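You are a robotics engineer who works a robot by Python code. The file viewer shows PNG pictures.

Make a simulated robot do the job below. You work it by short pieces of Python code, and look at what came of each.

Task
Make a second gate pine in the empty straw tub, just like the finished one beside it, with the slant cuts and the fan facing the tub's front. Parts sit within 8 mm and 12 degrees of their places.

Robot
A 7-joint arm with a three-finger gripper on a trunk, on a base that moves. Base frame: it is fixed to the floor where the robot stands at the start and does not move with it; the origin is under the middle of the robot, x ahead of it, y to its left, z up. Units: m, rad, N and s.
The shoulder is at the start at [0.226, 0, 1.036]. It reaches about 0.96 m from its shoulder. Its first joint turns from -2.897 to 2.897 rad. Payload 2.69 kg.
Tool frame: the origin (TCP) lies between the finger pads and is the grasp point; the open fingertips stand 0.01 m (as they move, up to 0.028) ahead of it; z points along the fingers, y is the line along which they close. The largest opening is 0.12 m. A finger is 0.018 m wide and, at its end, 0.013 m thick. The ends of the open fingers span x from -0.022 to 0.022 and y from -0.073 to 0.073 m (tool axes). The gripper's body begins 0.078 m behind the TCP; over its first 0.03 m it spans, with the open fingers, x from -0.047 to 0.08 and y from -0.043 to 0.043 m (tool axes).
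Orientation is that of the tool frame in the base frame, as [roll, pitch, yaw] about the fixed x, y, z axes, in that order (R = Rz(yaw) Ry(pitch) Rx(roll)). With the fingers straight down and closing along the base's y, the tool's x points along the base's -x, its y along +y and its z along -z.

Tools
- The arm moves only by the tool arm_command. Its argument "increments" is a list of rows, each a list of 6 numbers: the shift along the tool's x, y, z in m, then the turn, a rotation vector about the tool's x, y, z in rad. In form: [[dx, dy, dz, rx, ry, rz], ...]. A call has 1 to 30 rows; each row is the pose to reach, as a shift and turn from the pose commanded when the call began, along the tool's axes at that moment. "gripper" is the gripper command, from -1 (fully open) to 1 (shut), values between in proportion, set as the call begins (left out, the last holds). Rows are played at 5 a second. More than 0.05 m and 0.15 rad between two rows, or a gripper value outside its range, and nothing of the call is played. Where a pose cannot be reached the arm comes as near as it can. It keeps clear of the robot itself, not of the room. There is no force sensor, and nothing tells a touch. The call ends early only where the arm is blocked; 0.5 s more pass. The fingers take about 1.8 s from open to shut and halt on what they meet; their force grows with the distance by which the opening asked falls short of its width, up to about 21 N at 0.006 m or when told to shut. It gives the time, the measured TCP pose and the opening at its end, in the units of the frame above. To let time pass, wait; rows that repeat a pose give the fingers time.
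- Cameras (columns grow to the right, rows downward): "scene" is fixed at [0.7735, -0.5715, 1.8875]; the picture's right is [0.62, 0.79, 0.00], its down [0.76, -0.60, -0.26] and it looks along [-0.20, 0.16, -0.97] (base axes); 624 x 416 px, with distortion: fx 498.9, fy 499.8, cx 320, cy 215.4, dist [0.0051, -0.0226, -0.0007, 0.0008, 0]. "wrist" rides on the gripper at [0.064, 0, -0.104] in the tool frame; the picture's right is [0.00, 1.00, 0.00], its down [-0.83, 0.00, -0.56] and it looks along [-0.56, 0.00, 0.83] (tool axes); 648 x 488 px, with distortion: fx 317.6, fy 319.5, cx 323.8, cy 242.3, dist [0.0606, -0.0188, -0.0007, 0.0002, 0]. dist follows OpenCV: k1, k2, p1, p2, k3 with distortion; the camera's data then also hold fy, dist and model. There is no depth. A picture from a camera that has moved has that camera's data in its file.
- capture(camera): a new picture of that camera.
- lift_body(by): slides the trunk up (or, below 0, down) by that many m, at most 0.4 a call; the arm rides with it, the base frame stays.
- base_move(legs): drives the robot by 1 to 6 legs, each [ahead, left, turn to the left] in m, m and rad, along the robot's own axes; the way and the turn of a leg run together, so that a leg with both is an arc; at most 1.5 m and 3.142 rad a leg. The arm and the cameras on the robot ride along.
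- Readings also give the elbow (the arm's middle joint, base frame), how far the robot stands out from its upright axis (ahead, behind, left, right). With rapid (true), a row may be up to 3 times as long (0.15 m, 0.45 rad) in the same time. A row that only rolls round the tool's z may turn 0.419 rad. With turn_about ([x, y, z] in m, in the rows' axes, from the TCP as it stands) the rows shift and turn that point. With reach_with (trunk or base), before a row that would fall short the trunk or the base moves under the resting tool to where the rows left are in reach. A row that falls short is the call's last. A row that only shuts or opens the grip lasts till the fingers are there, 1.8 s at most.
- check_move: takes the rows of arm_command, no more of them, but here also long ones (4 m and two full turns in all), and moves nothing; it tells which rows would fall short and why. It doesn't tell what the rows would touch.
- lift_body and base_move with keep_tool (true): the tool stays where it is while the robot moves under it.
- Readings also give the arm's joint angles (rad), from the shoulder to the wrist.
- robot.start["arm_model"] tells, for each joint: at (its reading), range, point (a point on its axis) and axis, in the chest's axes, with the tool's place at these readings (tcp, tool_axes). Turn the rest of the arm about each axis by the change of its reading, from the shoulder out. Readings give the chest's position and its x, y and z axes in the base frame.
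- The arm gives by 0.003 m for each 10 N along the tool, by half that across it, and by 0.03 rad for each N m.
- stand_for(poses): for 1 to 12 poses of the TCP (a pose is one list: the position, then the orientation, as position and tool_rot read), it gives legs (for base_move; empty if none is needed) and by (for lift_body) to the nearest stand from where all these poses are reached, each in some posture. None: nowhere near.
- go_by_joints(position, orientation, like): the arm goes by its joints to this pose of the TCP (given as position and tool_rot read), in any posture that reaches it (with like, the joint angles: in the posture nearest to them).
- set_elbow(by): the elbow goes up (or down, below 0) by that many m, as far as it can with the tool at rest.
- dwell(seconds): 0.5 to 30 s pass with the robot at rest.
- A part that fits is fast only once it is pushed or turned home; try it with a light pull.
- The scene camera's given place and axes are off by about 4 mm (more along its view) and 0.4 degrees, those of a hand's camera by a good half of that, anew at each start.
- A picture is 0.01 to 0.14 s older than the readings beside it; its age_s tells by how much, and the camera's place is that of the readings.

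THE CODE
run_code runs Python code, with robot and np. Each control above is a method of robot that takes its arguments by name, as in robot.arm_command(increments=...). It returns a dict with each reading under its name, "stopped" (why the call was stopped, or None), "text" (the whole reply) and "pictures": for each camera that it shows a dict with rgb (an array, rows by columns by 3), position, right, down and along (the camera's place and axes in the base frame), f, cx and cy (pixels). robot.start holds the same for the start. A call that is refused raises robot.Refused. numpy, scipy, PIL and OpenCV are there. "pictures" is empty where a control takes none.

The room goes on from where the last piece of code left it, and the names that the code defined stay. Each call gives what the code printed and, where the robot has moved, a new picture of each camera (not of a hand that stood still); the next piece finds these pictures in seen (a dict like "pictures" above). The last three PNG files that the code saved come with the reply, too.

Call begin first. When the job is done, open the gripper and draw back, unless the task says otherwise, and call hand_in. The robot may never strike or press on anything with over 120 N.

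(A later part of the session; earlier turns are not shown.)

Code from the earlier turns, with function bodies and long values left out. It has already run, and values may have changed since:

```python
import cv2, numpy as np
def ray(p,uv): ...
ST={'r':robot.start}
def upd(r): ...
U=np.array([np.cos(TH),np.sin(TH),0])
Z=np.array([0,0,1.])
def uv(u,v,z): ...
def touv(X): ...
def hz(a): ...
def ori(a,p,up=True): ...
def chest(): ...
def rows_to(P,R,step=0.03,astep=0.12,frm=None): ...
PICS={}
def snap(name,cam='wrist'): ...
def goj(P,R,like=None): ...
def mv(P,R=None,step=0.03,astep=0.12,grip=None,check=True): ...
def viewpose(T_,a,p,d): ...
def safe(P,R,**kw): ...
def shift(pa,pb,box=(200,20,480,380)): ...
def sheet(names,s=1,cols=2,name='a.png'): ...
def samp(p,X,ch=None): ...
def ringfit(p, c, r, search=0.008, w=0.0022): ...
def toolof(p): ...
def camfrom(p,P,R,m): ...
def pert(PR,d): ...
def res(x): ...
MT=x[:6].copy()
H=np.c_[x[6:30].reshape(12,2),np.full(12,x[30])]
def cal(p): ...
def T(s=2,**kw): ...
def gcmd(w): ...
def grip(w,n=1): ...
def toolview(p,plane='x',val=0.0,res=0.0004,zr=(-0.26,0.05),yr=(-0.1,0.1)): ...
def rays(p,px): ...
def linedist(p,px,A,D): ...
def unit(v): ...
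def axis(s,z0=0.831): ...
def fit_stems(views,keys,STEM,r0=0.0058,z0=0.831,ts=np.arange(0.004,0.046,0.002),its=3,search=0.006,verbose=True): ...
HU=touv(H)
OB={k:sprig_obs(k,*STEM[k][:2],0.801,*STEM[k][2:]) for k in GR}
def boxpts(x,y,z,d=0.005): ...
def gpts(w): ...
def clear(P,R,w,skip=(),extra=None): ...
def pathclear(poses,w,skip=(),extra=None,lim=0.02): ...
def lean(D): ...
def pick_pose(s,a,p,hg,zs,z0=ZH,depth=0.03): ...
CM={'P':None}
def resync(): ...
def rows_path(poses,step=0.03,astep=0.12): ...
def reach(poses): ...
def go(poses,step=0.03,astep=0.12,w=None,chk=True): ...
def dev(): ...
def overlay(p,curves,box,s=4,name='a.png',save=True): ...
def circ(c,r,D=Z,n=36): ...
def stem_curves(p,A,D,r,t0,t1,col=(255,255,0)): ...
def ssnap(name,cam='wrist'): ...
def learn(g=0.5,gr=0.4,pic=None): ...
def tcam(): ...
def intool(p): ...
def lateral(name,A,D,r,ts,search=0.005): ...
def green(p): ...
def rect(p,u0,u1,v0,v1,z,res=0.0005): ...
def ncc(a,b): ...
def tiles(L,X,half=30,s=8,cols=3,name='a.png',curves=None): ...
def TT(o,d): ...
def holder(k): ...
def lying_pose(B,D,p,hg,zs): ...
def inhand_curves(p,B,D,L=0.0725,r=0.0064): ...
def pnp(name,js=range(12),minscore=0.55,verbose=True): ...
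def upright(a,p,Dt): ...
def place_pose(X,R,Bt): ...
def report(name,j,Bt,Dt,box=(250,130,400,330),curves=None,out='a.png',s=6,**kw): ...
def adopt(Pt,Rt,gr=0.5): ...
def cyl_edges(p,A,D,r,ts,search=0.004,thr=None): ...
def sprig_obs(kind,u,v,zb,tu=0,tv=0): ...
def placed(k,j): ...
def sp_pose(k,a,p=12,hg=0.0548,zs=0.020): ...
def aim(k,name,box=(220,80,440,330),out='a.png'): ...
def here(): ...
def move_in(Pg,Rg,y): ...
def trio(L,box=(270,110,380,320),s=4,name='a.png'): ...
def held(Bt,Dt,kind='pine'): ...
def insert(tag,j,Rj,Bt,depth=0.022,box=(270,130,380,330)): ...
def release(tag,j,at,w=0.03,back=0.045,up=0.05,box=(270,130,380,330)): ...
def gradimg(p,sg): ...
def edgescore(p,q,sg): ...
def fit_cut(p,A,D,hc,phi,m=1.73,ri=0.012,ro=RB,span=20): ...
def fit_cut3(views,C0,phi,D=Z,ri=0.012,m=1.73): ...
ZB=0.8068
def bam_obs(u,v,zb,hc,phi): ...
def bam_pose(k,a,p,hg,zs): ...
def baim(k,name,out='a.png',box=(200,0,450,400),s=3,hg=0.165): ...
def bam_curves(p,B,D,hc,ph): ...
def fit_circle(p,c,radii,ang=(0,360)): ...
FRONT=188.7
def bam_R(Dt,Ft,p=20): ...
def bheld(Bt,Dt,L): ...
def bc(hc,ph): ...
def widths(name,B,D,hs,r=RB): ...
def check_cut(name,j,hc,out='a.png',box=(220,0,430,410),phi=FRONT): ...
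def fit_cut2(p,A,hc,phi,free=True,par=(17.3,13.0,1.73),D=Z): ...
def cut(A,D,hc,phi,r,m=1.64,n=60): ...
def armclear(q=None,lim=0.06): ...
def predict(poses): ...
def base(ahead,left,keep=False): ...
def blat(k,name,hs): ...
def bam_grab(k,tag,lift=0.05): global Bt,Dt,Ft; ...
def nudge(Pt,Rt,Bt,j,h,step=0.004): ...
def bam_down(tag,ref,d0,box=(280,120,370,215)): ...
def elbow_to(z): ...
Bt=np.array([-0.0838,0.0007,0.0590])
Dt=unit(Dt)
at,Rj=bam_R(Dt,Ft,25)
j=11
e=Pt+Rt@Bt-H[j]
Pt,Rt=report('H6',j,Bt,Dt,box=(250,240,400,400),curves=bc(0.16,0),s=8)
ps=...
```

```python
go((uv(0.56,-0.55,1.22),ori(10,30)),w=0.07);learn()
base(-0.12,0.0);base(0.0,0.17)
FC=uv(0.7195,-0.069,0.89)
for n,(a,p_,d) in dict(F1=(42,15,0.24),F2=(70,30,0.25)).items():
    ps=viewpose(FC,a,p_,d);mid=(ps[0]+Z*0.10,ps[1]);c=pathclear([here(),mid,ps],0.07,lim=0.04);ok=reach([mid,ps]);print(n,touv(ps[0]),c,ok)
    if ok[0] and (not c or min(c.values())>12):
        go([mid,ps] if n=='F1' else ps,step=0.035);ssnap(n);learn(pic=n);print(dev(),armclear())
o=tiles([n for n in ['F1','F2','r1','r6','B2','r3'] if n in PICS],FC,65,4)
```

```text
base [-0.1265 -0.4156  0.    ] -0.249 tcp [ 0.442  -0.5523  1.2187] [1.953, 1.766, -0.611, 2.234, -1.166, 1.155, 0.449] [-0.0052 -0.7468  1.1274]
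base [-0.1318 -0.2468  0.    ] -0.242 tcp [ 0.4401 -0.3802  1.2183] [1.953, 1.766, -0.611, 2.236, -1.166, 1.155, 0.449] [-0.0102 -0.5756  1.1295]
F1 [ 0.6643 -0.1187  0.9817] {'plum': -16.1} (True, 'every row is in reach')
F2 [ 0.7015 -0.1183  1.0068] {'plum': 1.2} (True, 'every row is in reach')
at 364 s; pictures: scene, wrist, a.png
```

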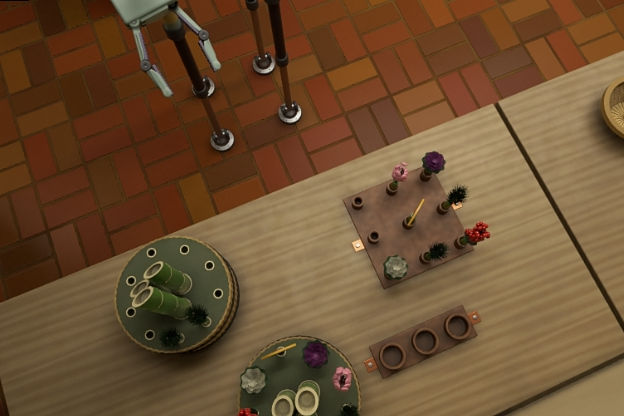

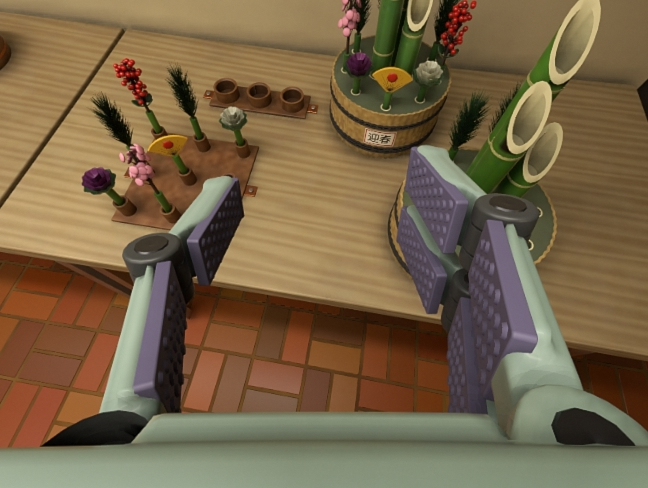

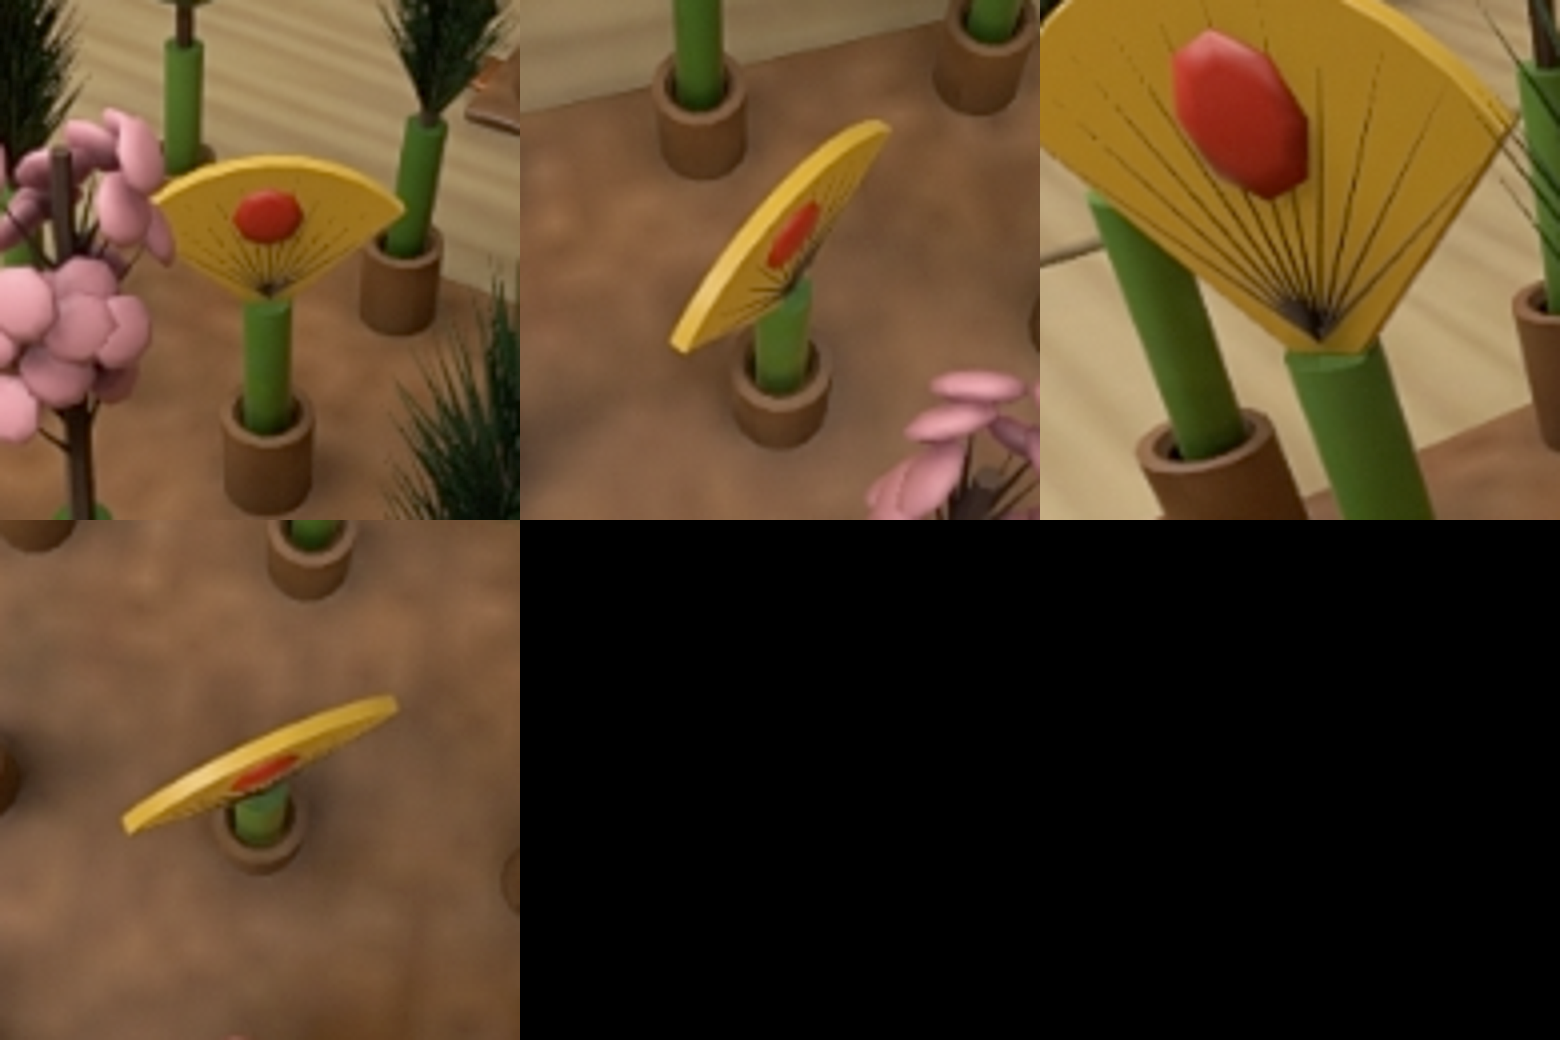

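```python
L_=TT(o,{'r6':(678,347),'r3':(126,825),'r1':(135,203)});R_=TT(o,{'r6':(886,126),'r3':(396,704),'r1':(404,208),'B2':(1515,125)});print(L_,R_)
d=R_[0]-L_[0];print(np.degrees(np.arctan2(d[1],d[0])),np.linalg.norm(d),(L_[0]+R_[0])/2)
Pg=uv(0.7197,-0.069,0.914)
ps=[(uv(0.62,-0.22,1.15),ori(30,60)),(Pg+Z*0.13,ori(60,90)),(Pg+Z*0.12,ori(126,90)),(Pg+Z*0.05,ori(126,90))]
c=pathclear([here()]+ps,0.03,lim=0.05);print(c,reach(ps[:3]));predict(ps)
```

```text
(array([ 0.7011, -0.0428,  0.9093]), array([0.0021, 0.0007, 0.0021])) (array([ 0.7385, -0.0957,  0.9053]), array([0.0007, 0.0008, 0.0007, 0.0004]))
-54.75532704980761 0.06496073462880171 [ 0.7198 -0.0692  0.9073]
{'fan': 14.2, 'C': 18.6, 'plum': 21.0, 'D': 30.9} (True, 'every row is in reach')
   [ 1.13  2.13 -1.16  1.68 -1.07  1.35  0.25] 0.0001 {}
   [ 0.16  1.99 -1.63  0.78 -1.22  1.83 -0.38] 0.0002 {}
   [ 0.18  1.95 -1.57  0.81 -1.29  1.83 -1.51] 0.0 {}
   [ 0.25  1.87 -1.59  0.98 -1.31  1.72 -1.44] 0.0 {}
at 364 s; pictures: scene, wrist
```

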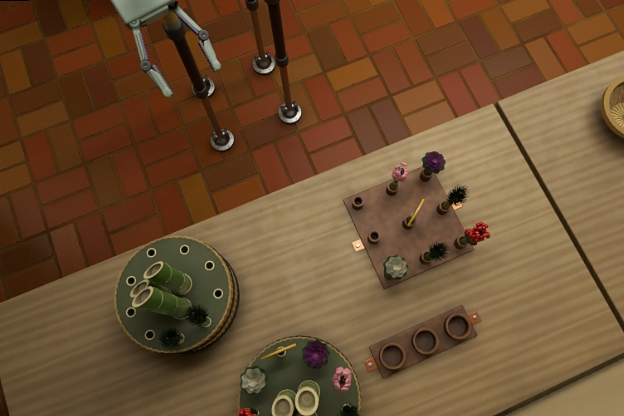

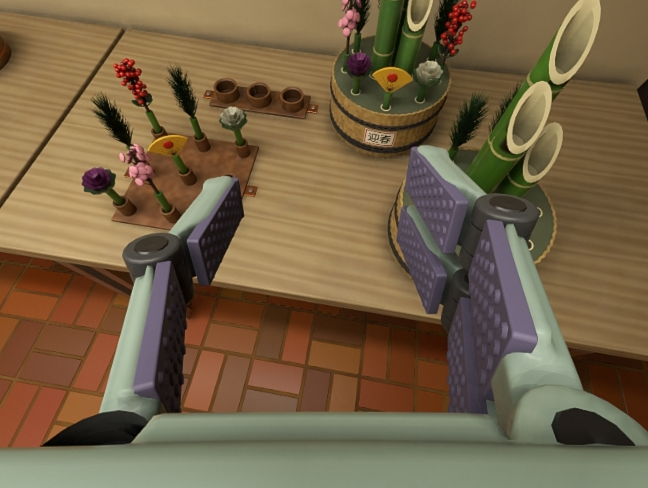

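```python
base(0.09,0.0)
Rg=ori(125.3,90)
ps=[(uv(0.65,-0.22,1.15),ori(30,60)),(Pg+Z*0.13,ori(60,90)),(Pg+Z*0.12,Rg),(Pg+Z*0.05,Rg)]
print(pathclear([here()]+ps,0.026,lim=0.05))
go(ps[:2],step=0.035,w=0.026);go(ps[2],astep=0.14);learn();go(ps[3],step=0.02);ssnap('F3');learn(pic='F3');print(dev(),armclear())
def fan_curves(p,B,D,X):
    Y=np.cross(D,X);t=np.radians(np.linspace(-45,45,25))[:,None];arc=B+D*0.0675+0.046*(np.cos(t)*D+np.sin(t)*X)
    return [(arc+Y*0.002,(255,0,0)),(arc-Y*0.002,(255,0,0))]+stem_curves(p,B,D,0.0063,0.007,0.0725)+[(circ(B,0.0035,D),(255,0,0))]
p=cal('F3');overlay(p,fan_curves(p,uv(0.7197,-0.069,ZB),Z,hz(125.3))+[(circ(holder('fan'),0.013),(0,255,255))],(250,40,400,280),5);
```

```text
base [-0.0417 -0.2467  0.    ] -0.249 tcp [ 0.5277 -0.3787  1.2186] [1.953, 1.766, -0.611, 2.234, -1.166, 1.155, 0.449] [ 0.0777 -0.5746  1.1326]
{'fan': 14.2, 'C': 19.7, 'plum': 22.3, 'D': 32.2}
('dev mm', array([0.7168, 0.7314, 0.3   ]), array([ 0.0006, -0.0015, -0.0011]), [0.45, 1.827, -1.421, 1.443, -1.333, 1.747, -1.138]) {}
at 374 s; pictures: scene, wrist, a.png
```

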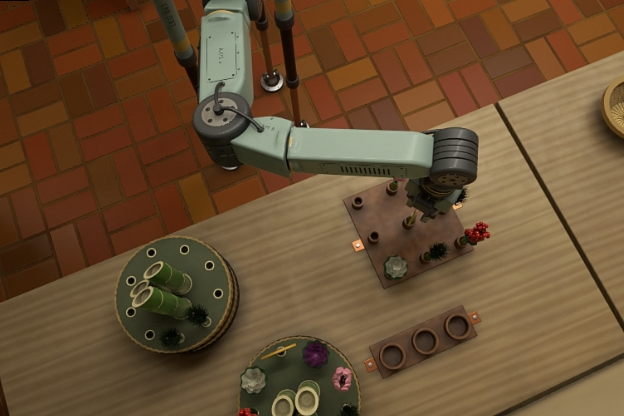

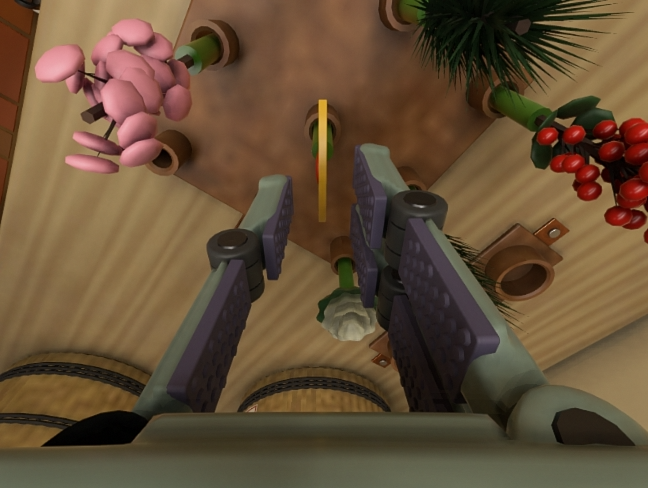

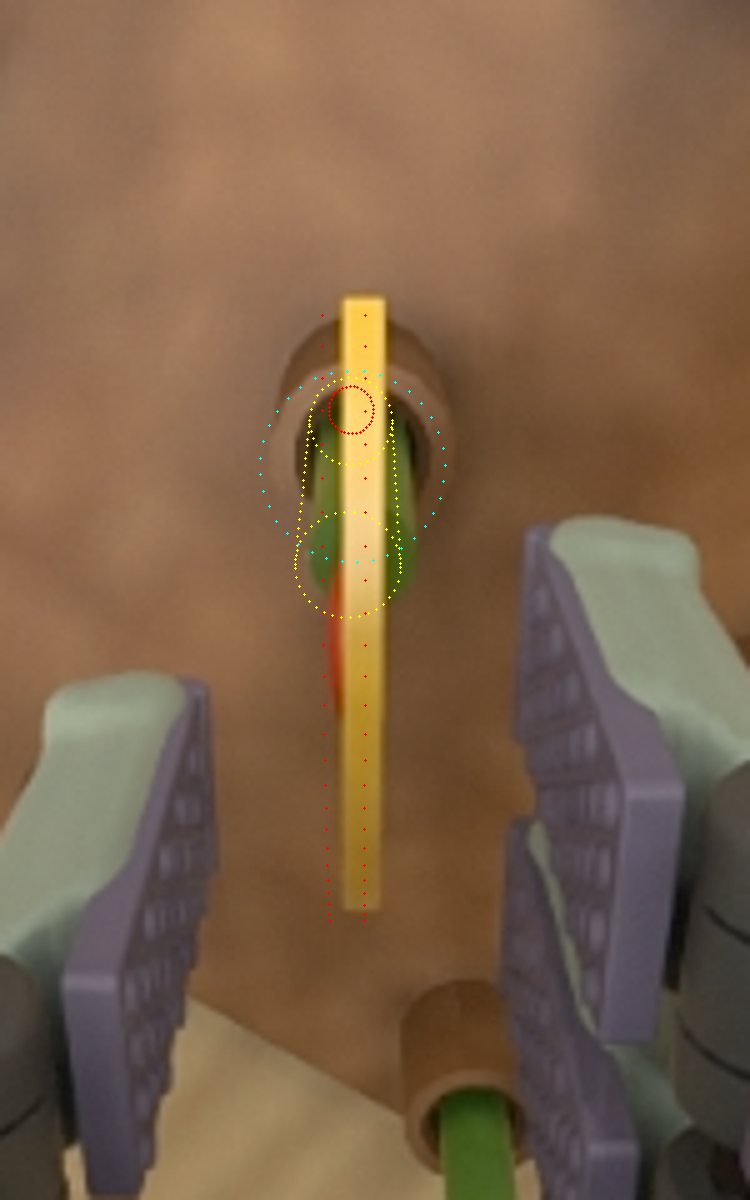

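```python
go((CM['P']-Z*0.05+Rg[:,0]*0.001,CM['R']),step=0.012);ssnap('F4');print(dev())
grip(0.012);grip(0.0);ssnap('F5');print(ST['r']['opening'])
Pt,Rt=toolof(PICS['F5'])
for n in('F4','F5'):
    c,dr=fit_circle(cal(n),holder('fan')-Z*0.0007,(0.013,0.0097),(125-70,125+70));Pn,Rn=toolof(PICS[n]);print(touv(c),dr,Rn.T@(c-Z*0.03-Pn))
go((CM['P']+Z*0.045,CM['R']),step=0.01);upd(robot.dwell(seconds=2));snap('F6');print(ST['r']['opening'])
trio(['F4','F5','F6'],(270,60,380,300),5)
```

```text
('dev mm', array([ 0.1739, -0.7957, -0.8989]), array([-0.0014, -0.0017, -0.0003]), [0.469, 1.763, -1.473, 1.504, -1.386, 1.677, -1.115])
0.0053
[ 0.7187 -0.0668  0.8368] -2.7782226011057167 [ 0.0026 -0.0004  0.1067]
[ 0.7162 -0.061   0.8368] -5.916164073235391 [0.0087 0.0011 0.1062]
0.0053
at 381 s; pictures: scene, wrist, a.png
```

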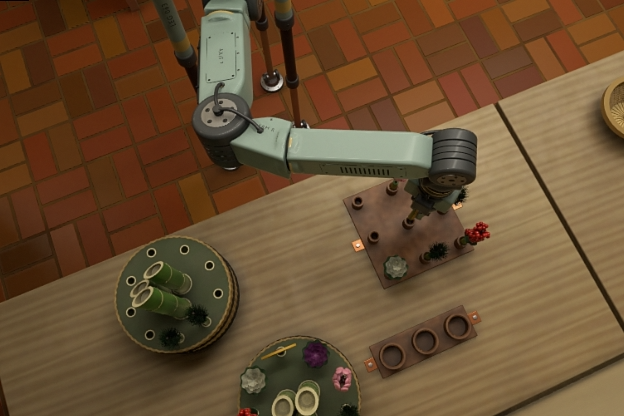

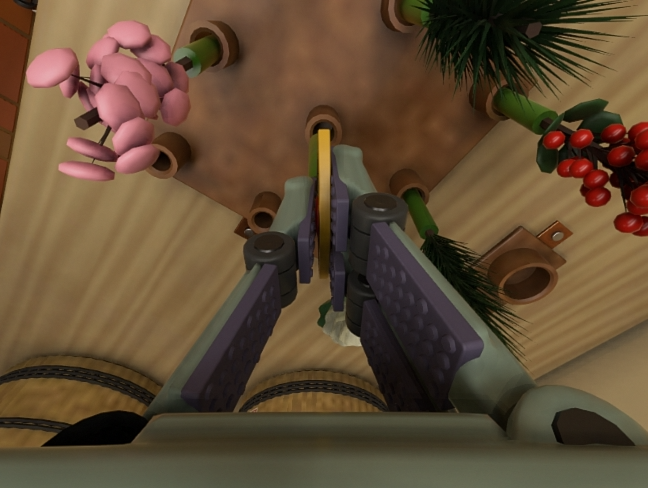

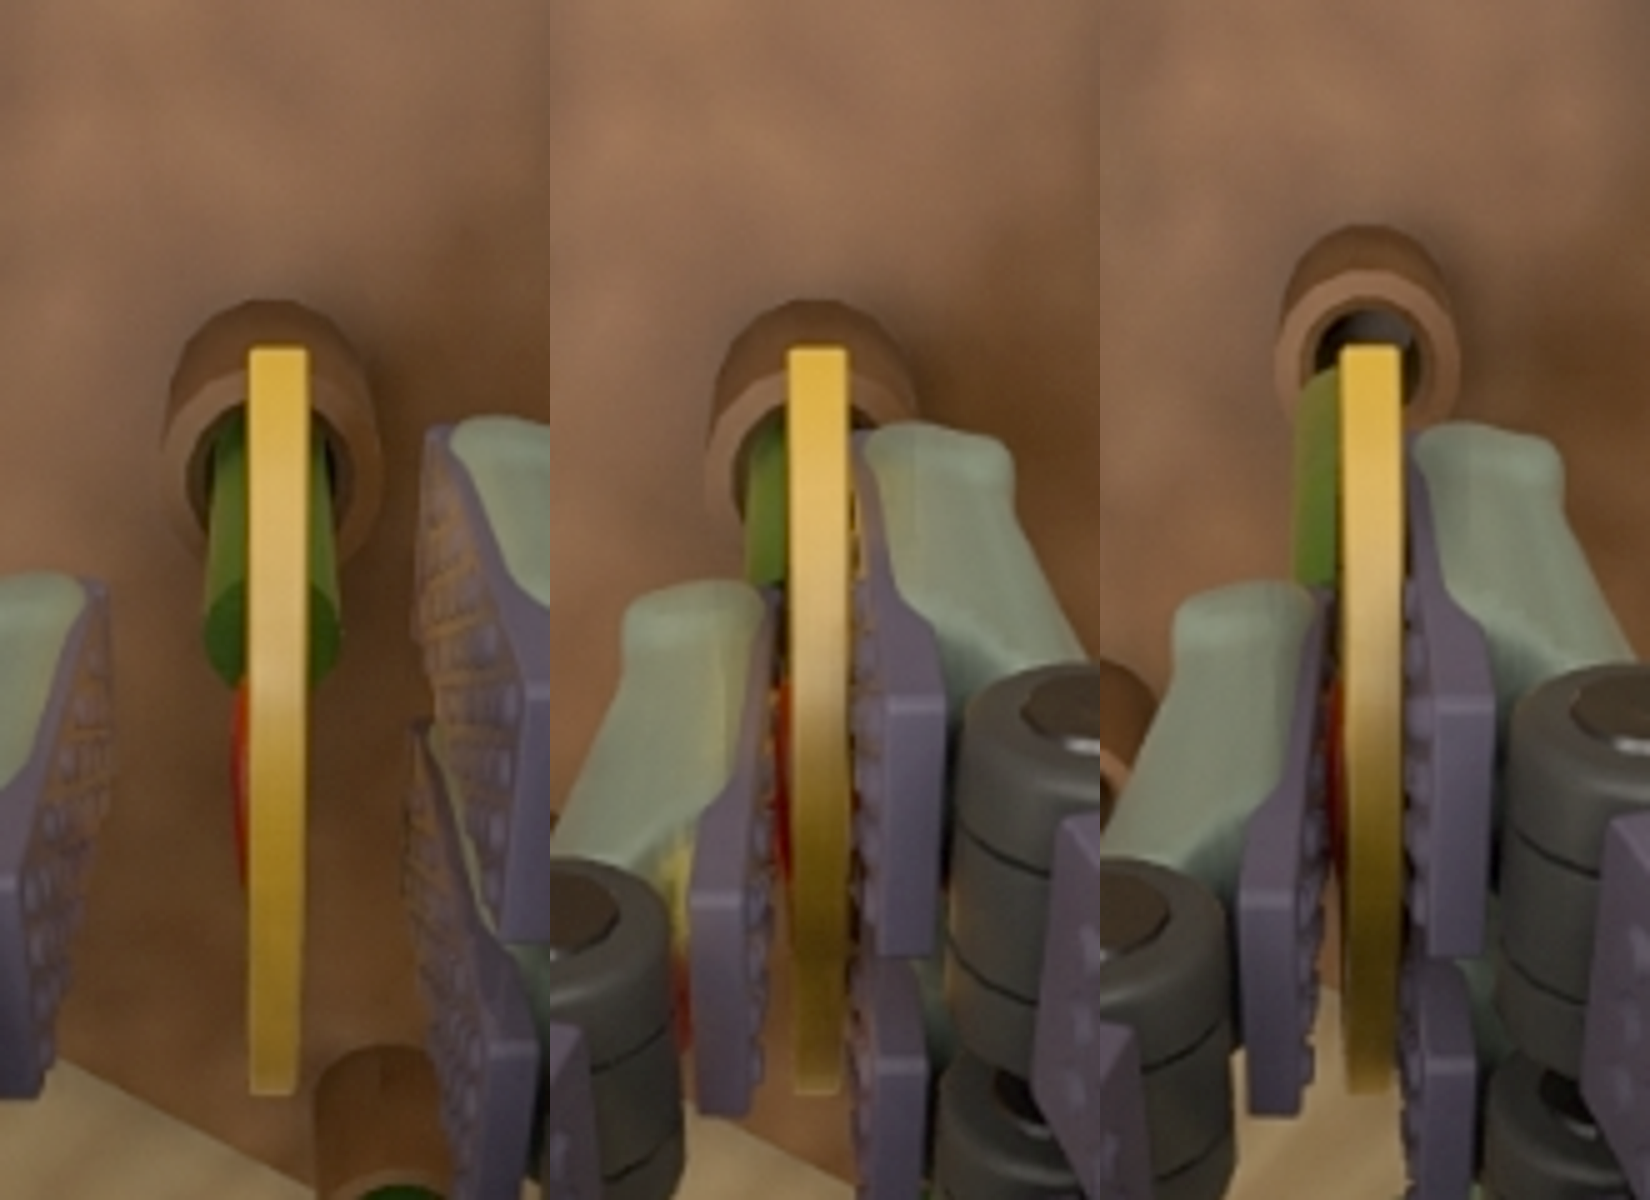

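```python
q=intool('F4');zt=toolof(PICS['F4'])[0][2]
def atz(q,px,z): o_,d_=ray(q,px);return o_+d_*(z-o_[2])/d_[2]
def px5(x,y,x0=0): return ((x-x0+.5)/5+270-.5,(y+.5)/5+60-.5)
print(zt,'stem top',atz(q,px5(272,632),zt-0.879),'tips',atz(q,px5(278,348),zt-0.9075),atz(q,px5(273,1093),zt-0.9075))
print('holder outer top edge',atz(q,px5(271,368),zt-0.8368),'left/right',atz(q,px5(160,480),zt-0.8368),atz(q,px5(383,480),zt-0.8368),'base edge',atz(q,px5(268,299),zt-0.8068))
q=intool('F6');Bt=np.array([0.0005,0.0003,0.1064]);Dt=np.array([0,0.009,-1.0])
overlay(q,fan_curves(q,Bt,unit(Dt),np.array([1.,0,0])),(285,110,360,290),7);
```

```text
0.9134592652214976 stem top [0.0012 0.0017 0.0345] tips [0.0341 0.0018 0.006 ] [-0.0301  0.0019  0.006 ]
holder outer top edge [0.0133 0.0017 0.0767] left/right [ 0.0008 -0.0109  0.0767] [0.001  0.0146 0.0767] base edge [0.0134 0.0014 0.1067]
at 381 s; pictures: a.png
```

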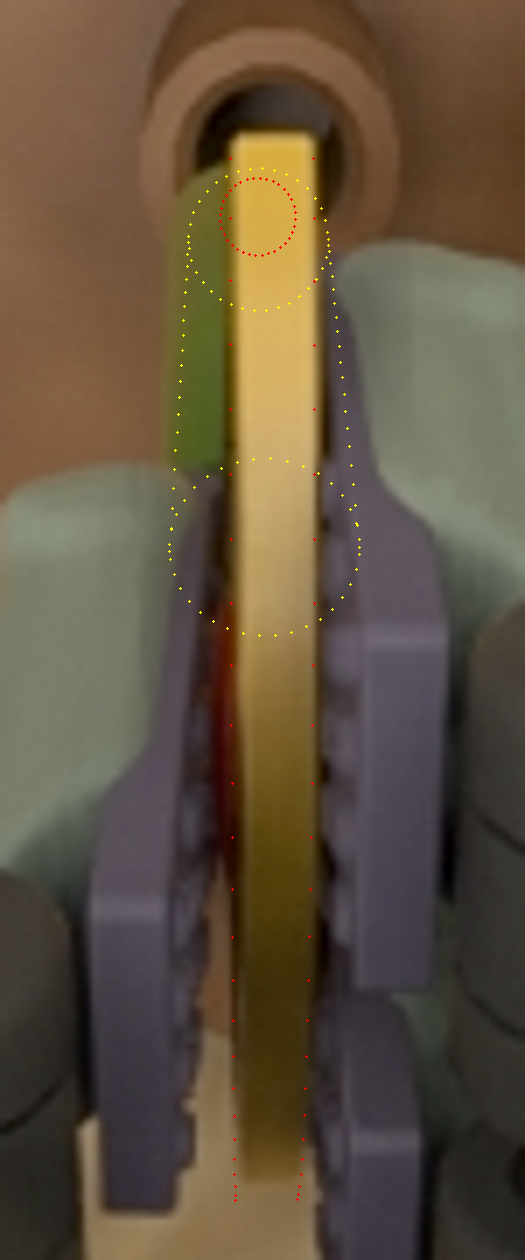

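```python
Bt=np.array([0.0007,-0.0016,0.1066]);Dt=unit([0.008,0.029,-1.0])
OB.pop('fan');j=0;at=98.7;Rj=upright(at,90,Dt);hv=place_pose(H[j]+Z*0.015,Rj,Bt)
ps=[(uv(0.72,-0.085,1.0),CM['R']),(uv(0.70,-0.26,1.05),ori(110,90)),(uv(0.585,-0.43,1.06),Rj),(hv[0]+Z*0.02-U*0.01,Rj)]
ex=np.vstack([circ(Bt+Dt*h,0.0063,Dt,8) for h in np.arange(0,0.075,0.01)]+[boxpts((-0.034,0.034),(-0.003,0.003),(-0.008,0.025))])
c=pathclear([here()]+ps+[hv],0.005,extra=ex,lim=0.05);print(c,pathclear([hv,place_pose(H[j]-Z*0.038,Rj,Bt)],0.024,lim=0.04),reach(ps+[hv]));predict(ps)
if min(c.values())>8:
    go(ps,step=0.025,astep=0.08);learn();go(hv,step=0.012);ssnap('F7');print(dev(),ST['r']['opening'],armclear())
    Pt,Rt=report('F7',j,Bt,Dt,box=(280,80,370,290),curves=lambda q,B,D:fan_curves(q,B,D,hz(98.7)),s=6)
```

```text
{'tub': 15.0, 'holders': 15.6, 'C': 24.5, 't10': 29.0, 'plum': 30.1, 'D': 40.2, 't11': 45.9} {'t10': 29.0, 't11': 29.1, 'tub': 39.9} (True, 'every row is in reach')
   [ 0.48  1.87 -1.38  1.41 -1.3   1.8  -1.17] 0.0 {}
   [ 0.86  1.91 -1.26  1.5  -1.23  1.89 -1.15] 0.0 {}
   [ 1.39  1.83 -1.08  1.77 -1.19  1.95 -1.18] 0.0 {}
   [ 1.49  1.8  -1.14  1.47 -1.36  1.99 -1.63] 0.0 {}
('dev mm', array([ 0.8018, -0.1414,  1.2602]), array([-0.0005,  0.0045,  0.0031]), [1.506, 1.854, -1.251, 1.466, -1.299, 1.88, -1.656]) 0.0053 {}
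pnp [1, 7] d [-0.868  -0.9534 -0.4255] [-0.0005  0.0013 -0.0002] rms px 0.008399419345005201
tip-hole mm [-0.4349 -1.6262 15.8642] tilt [0.0033 0.0014]
at 388 s; pictures: scene, wrist, a.png
```

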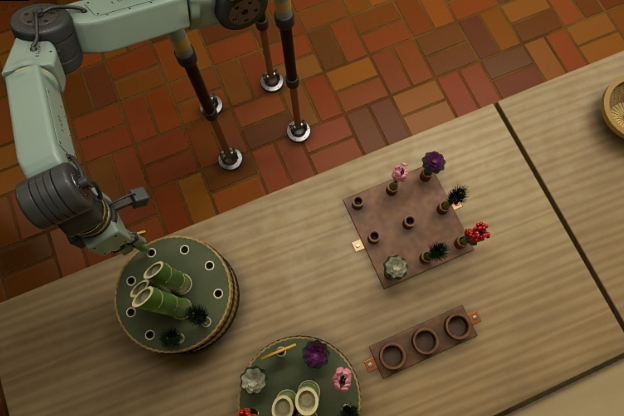

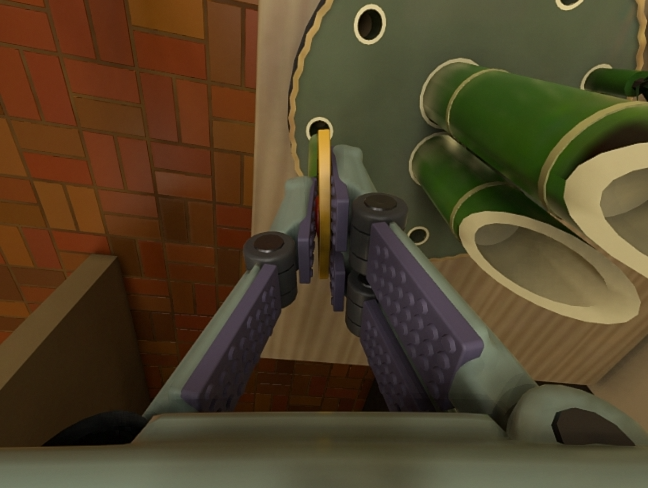

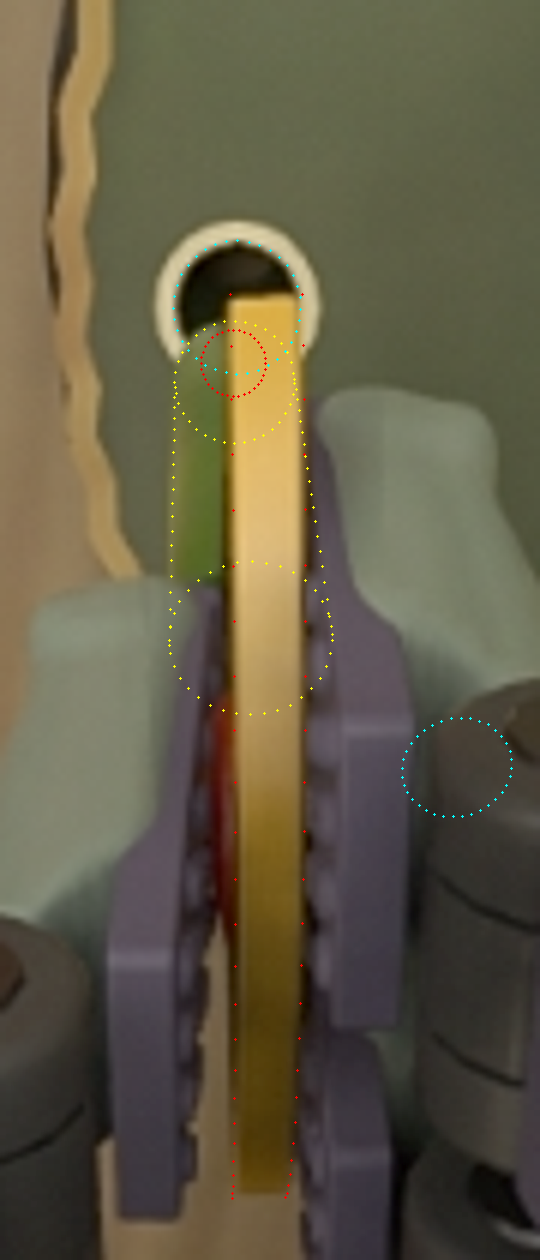

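```python
nudge(Pt,Rt,Bt,j,-0.003);ssnap('F8');print(dev())
Pt,Rt=report('F8',j,Bt,Dt,out=None)
go((CM['P']-Z*0.008,CM['R']),step=0.003);ssnap('F9');sh=shift(PICS['F8'],PICS['F9'],(305,170,345,290));print(sh)
trio(['F7','F8','F9'],(280,100,370,290),6)
```

```text
('dev mm', array([0.6479, 0.2748, 0.6244]), array([-0.0008,  0.0015,  0.0021]), [1.531, 1.883, -1.326, 1.499, -1.257, 1.799, -1.66])
pnp [1] d [-0.7352 -0.8553 -0.1142] [-0.0006  0.0008  0.0002] rms px 0.007772631130317141
tip-hole mm [ 0.4758 -0.2426 -3.4158] tilt [0.0029 0.0024]
((0.019643598126432238, 0.003691755208414804), 0.9958148390054703)
at 392 s; pictures: scene, wrist, a.png
```

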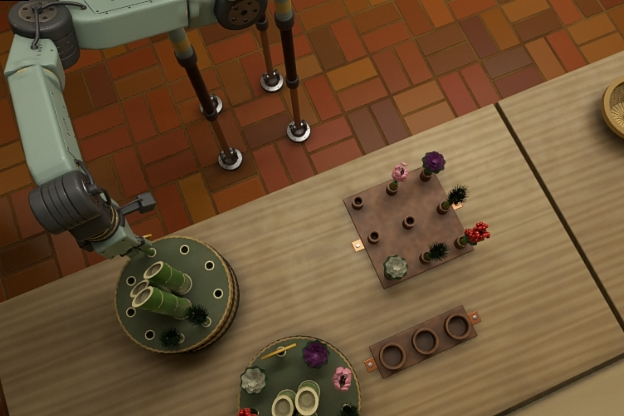

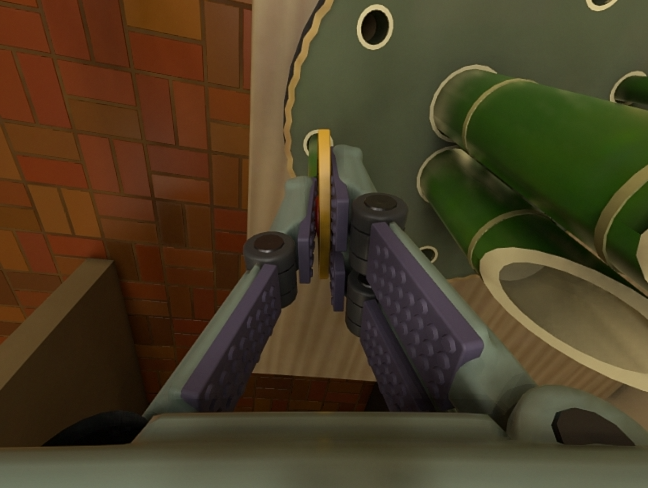

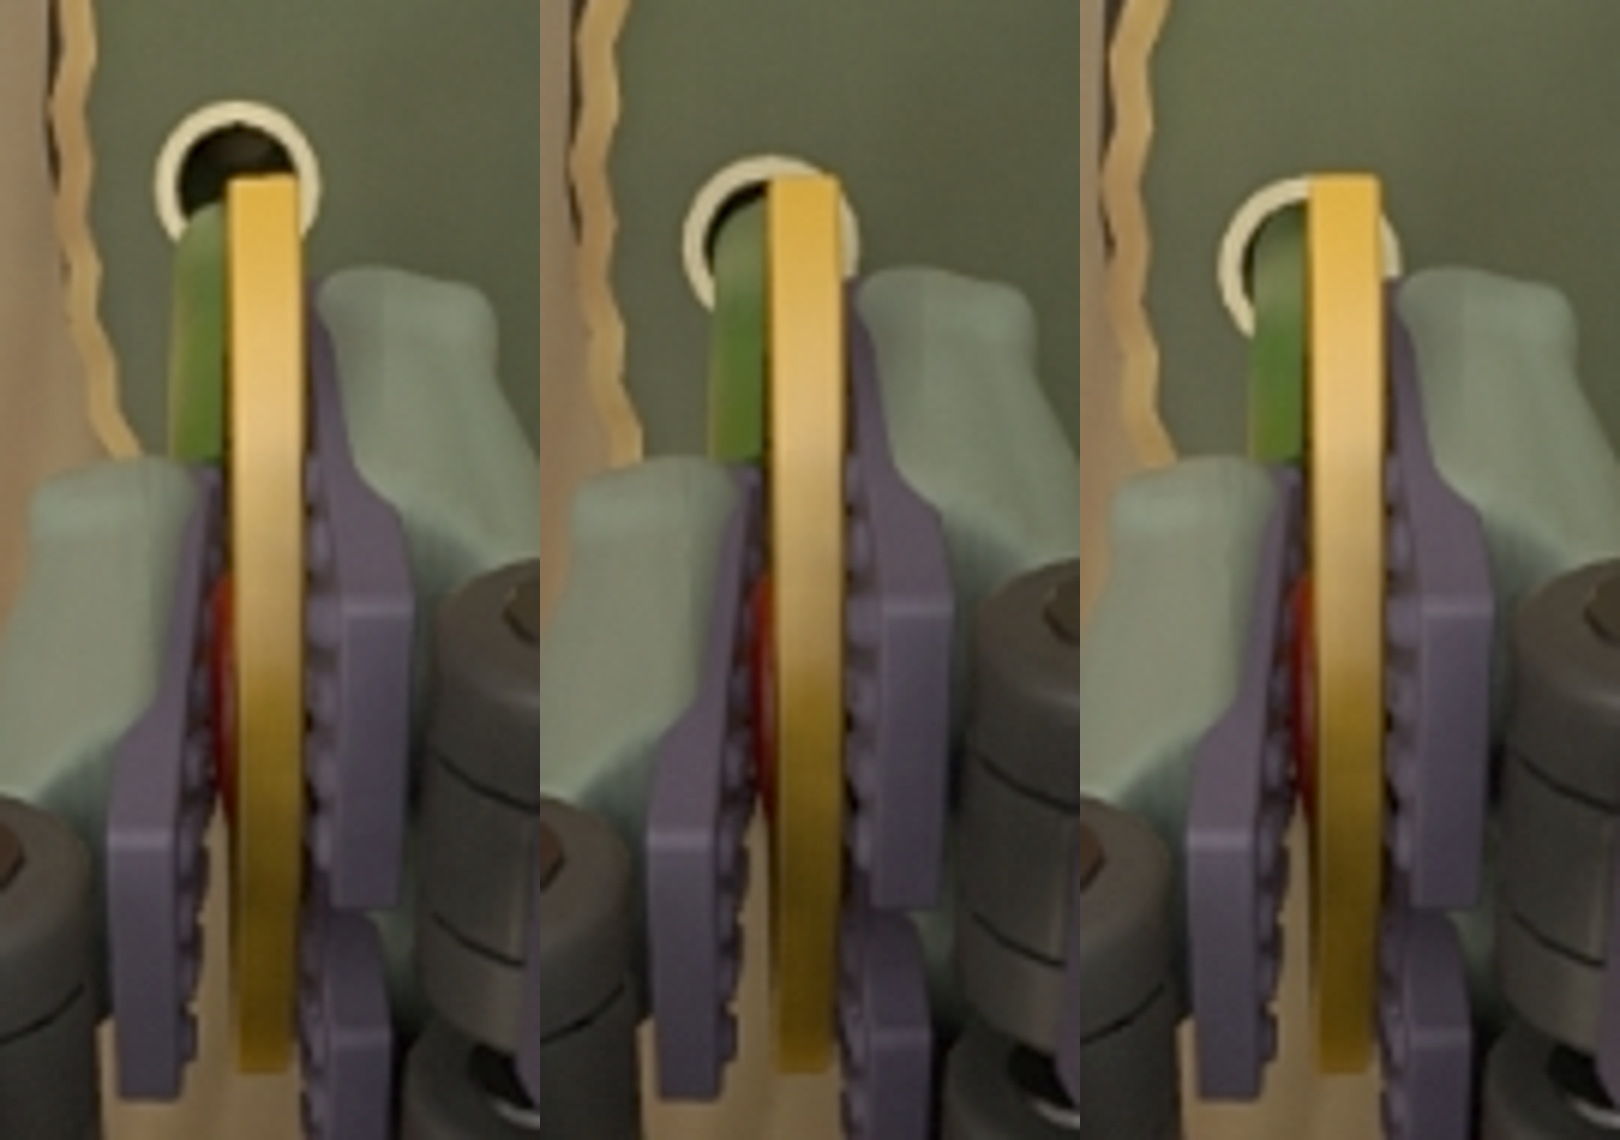

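```python
print(CM['P'], touv(CM['P']))
import inspect
```

```text
[ 0.4172 -0.7209  1.0061] [ 0.5896 -0.5884  1.0061]
at 392 s; pictures: none, as the robot has not moved
```

```python
go((CM['P']-Z*0.013,CM['R']),step=0.004);ssnap('F10');print(dev(),ST['r']['opening'])
go((CM['P']-Z*0.012,CM['R']),step=0.004);ssnap('F11');print(dev(),ST['r']['opening'])
trio(['F9','F10','F11'],(220,130,430,400))
```

```text
('dev mm', array([1.6914, 0.2438, 1.0244]), array([-0.0008,  0.0015,  0.0021]), [1.541, 1.855, -1.346, 1.536, -1.278, 1.77, -1.648]) 0.0053
('dev mm', array([ 0.6876, -0.6463,  0.6244]), array([0.0024, 0.0032, 0.0031]), [1.545, 1.838, -1.358, 1.55, -1.29, 1.756, -1.646]) 0.0053
at 395 s; pictures: scene, wrist
```

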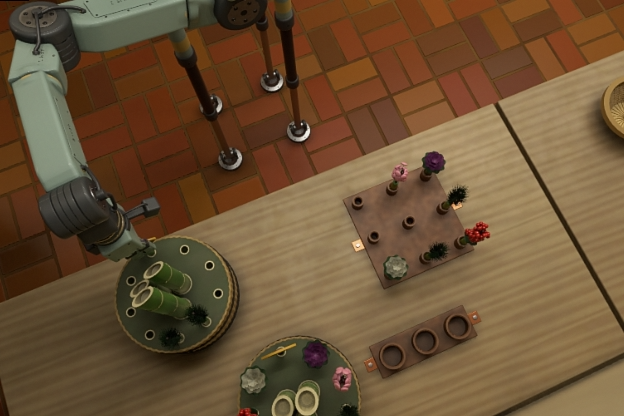

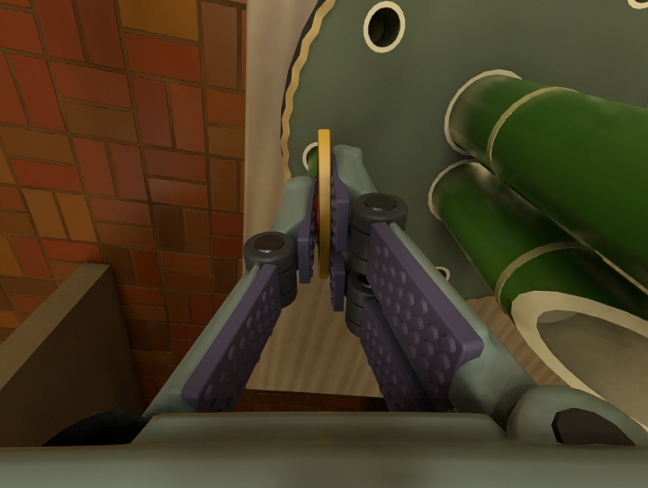

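```python
trio(['F9','F10','F11'],(270,110,390,320),5)
Pt,Rt=toolof(PICS['F11']);print(touv(Pt+Rt@Bt-H[0])*1000)
```

```text
[  0.9931   0.9758 -36.1273]
at 395 s; pictures: a.png
```

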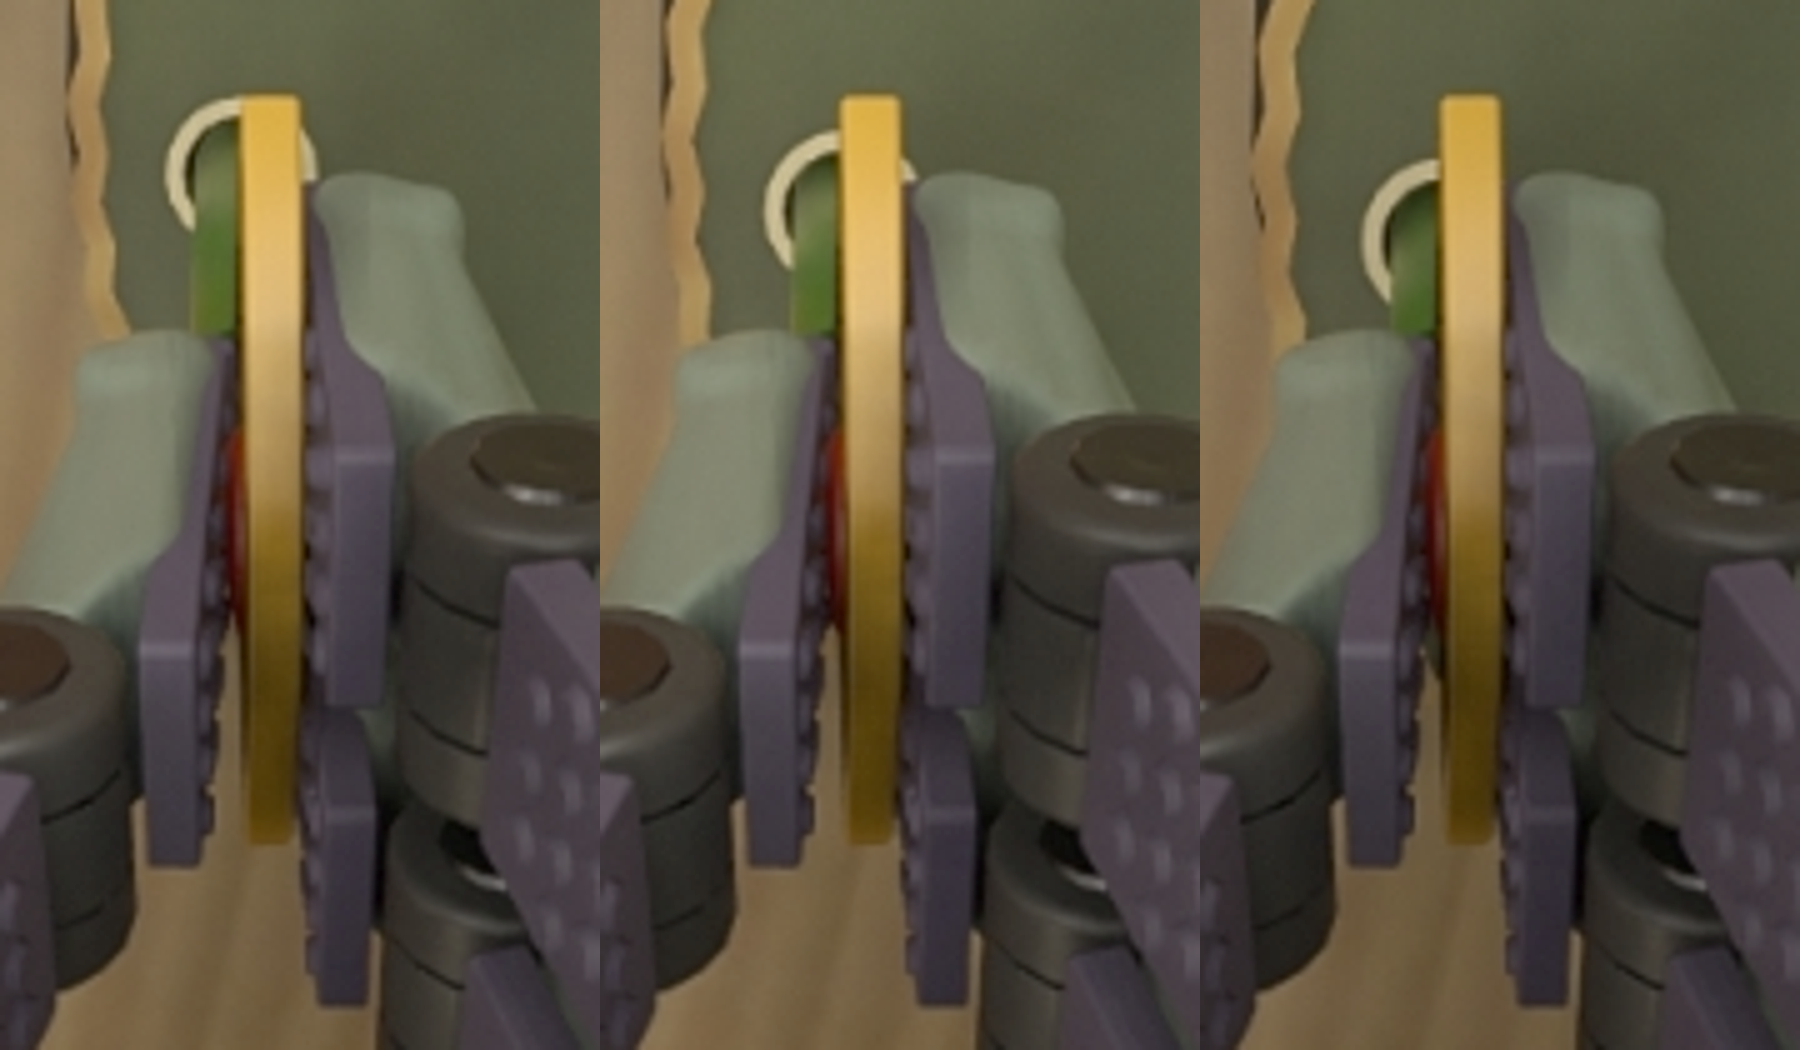

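```python
go((CM['P']-Z*0.0025,CM['R']),step=0.004);ssnap('F12')
grip(0.022);ssnap('F13');print(ST['r']['opening'])
print(pathclear([(CM['P']+Z*0.07,CM['R'])],0.022))
go((CM['P']+Z*0.06,CM['R']),step=0.01);ssnap('F14')
trio(['F12','F13','F14'],(270,60,390,320),4)
```

```text
0.0217
{}
at 400 s; pictures: scene, wrist, a.png
```

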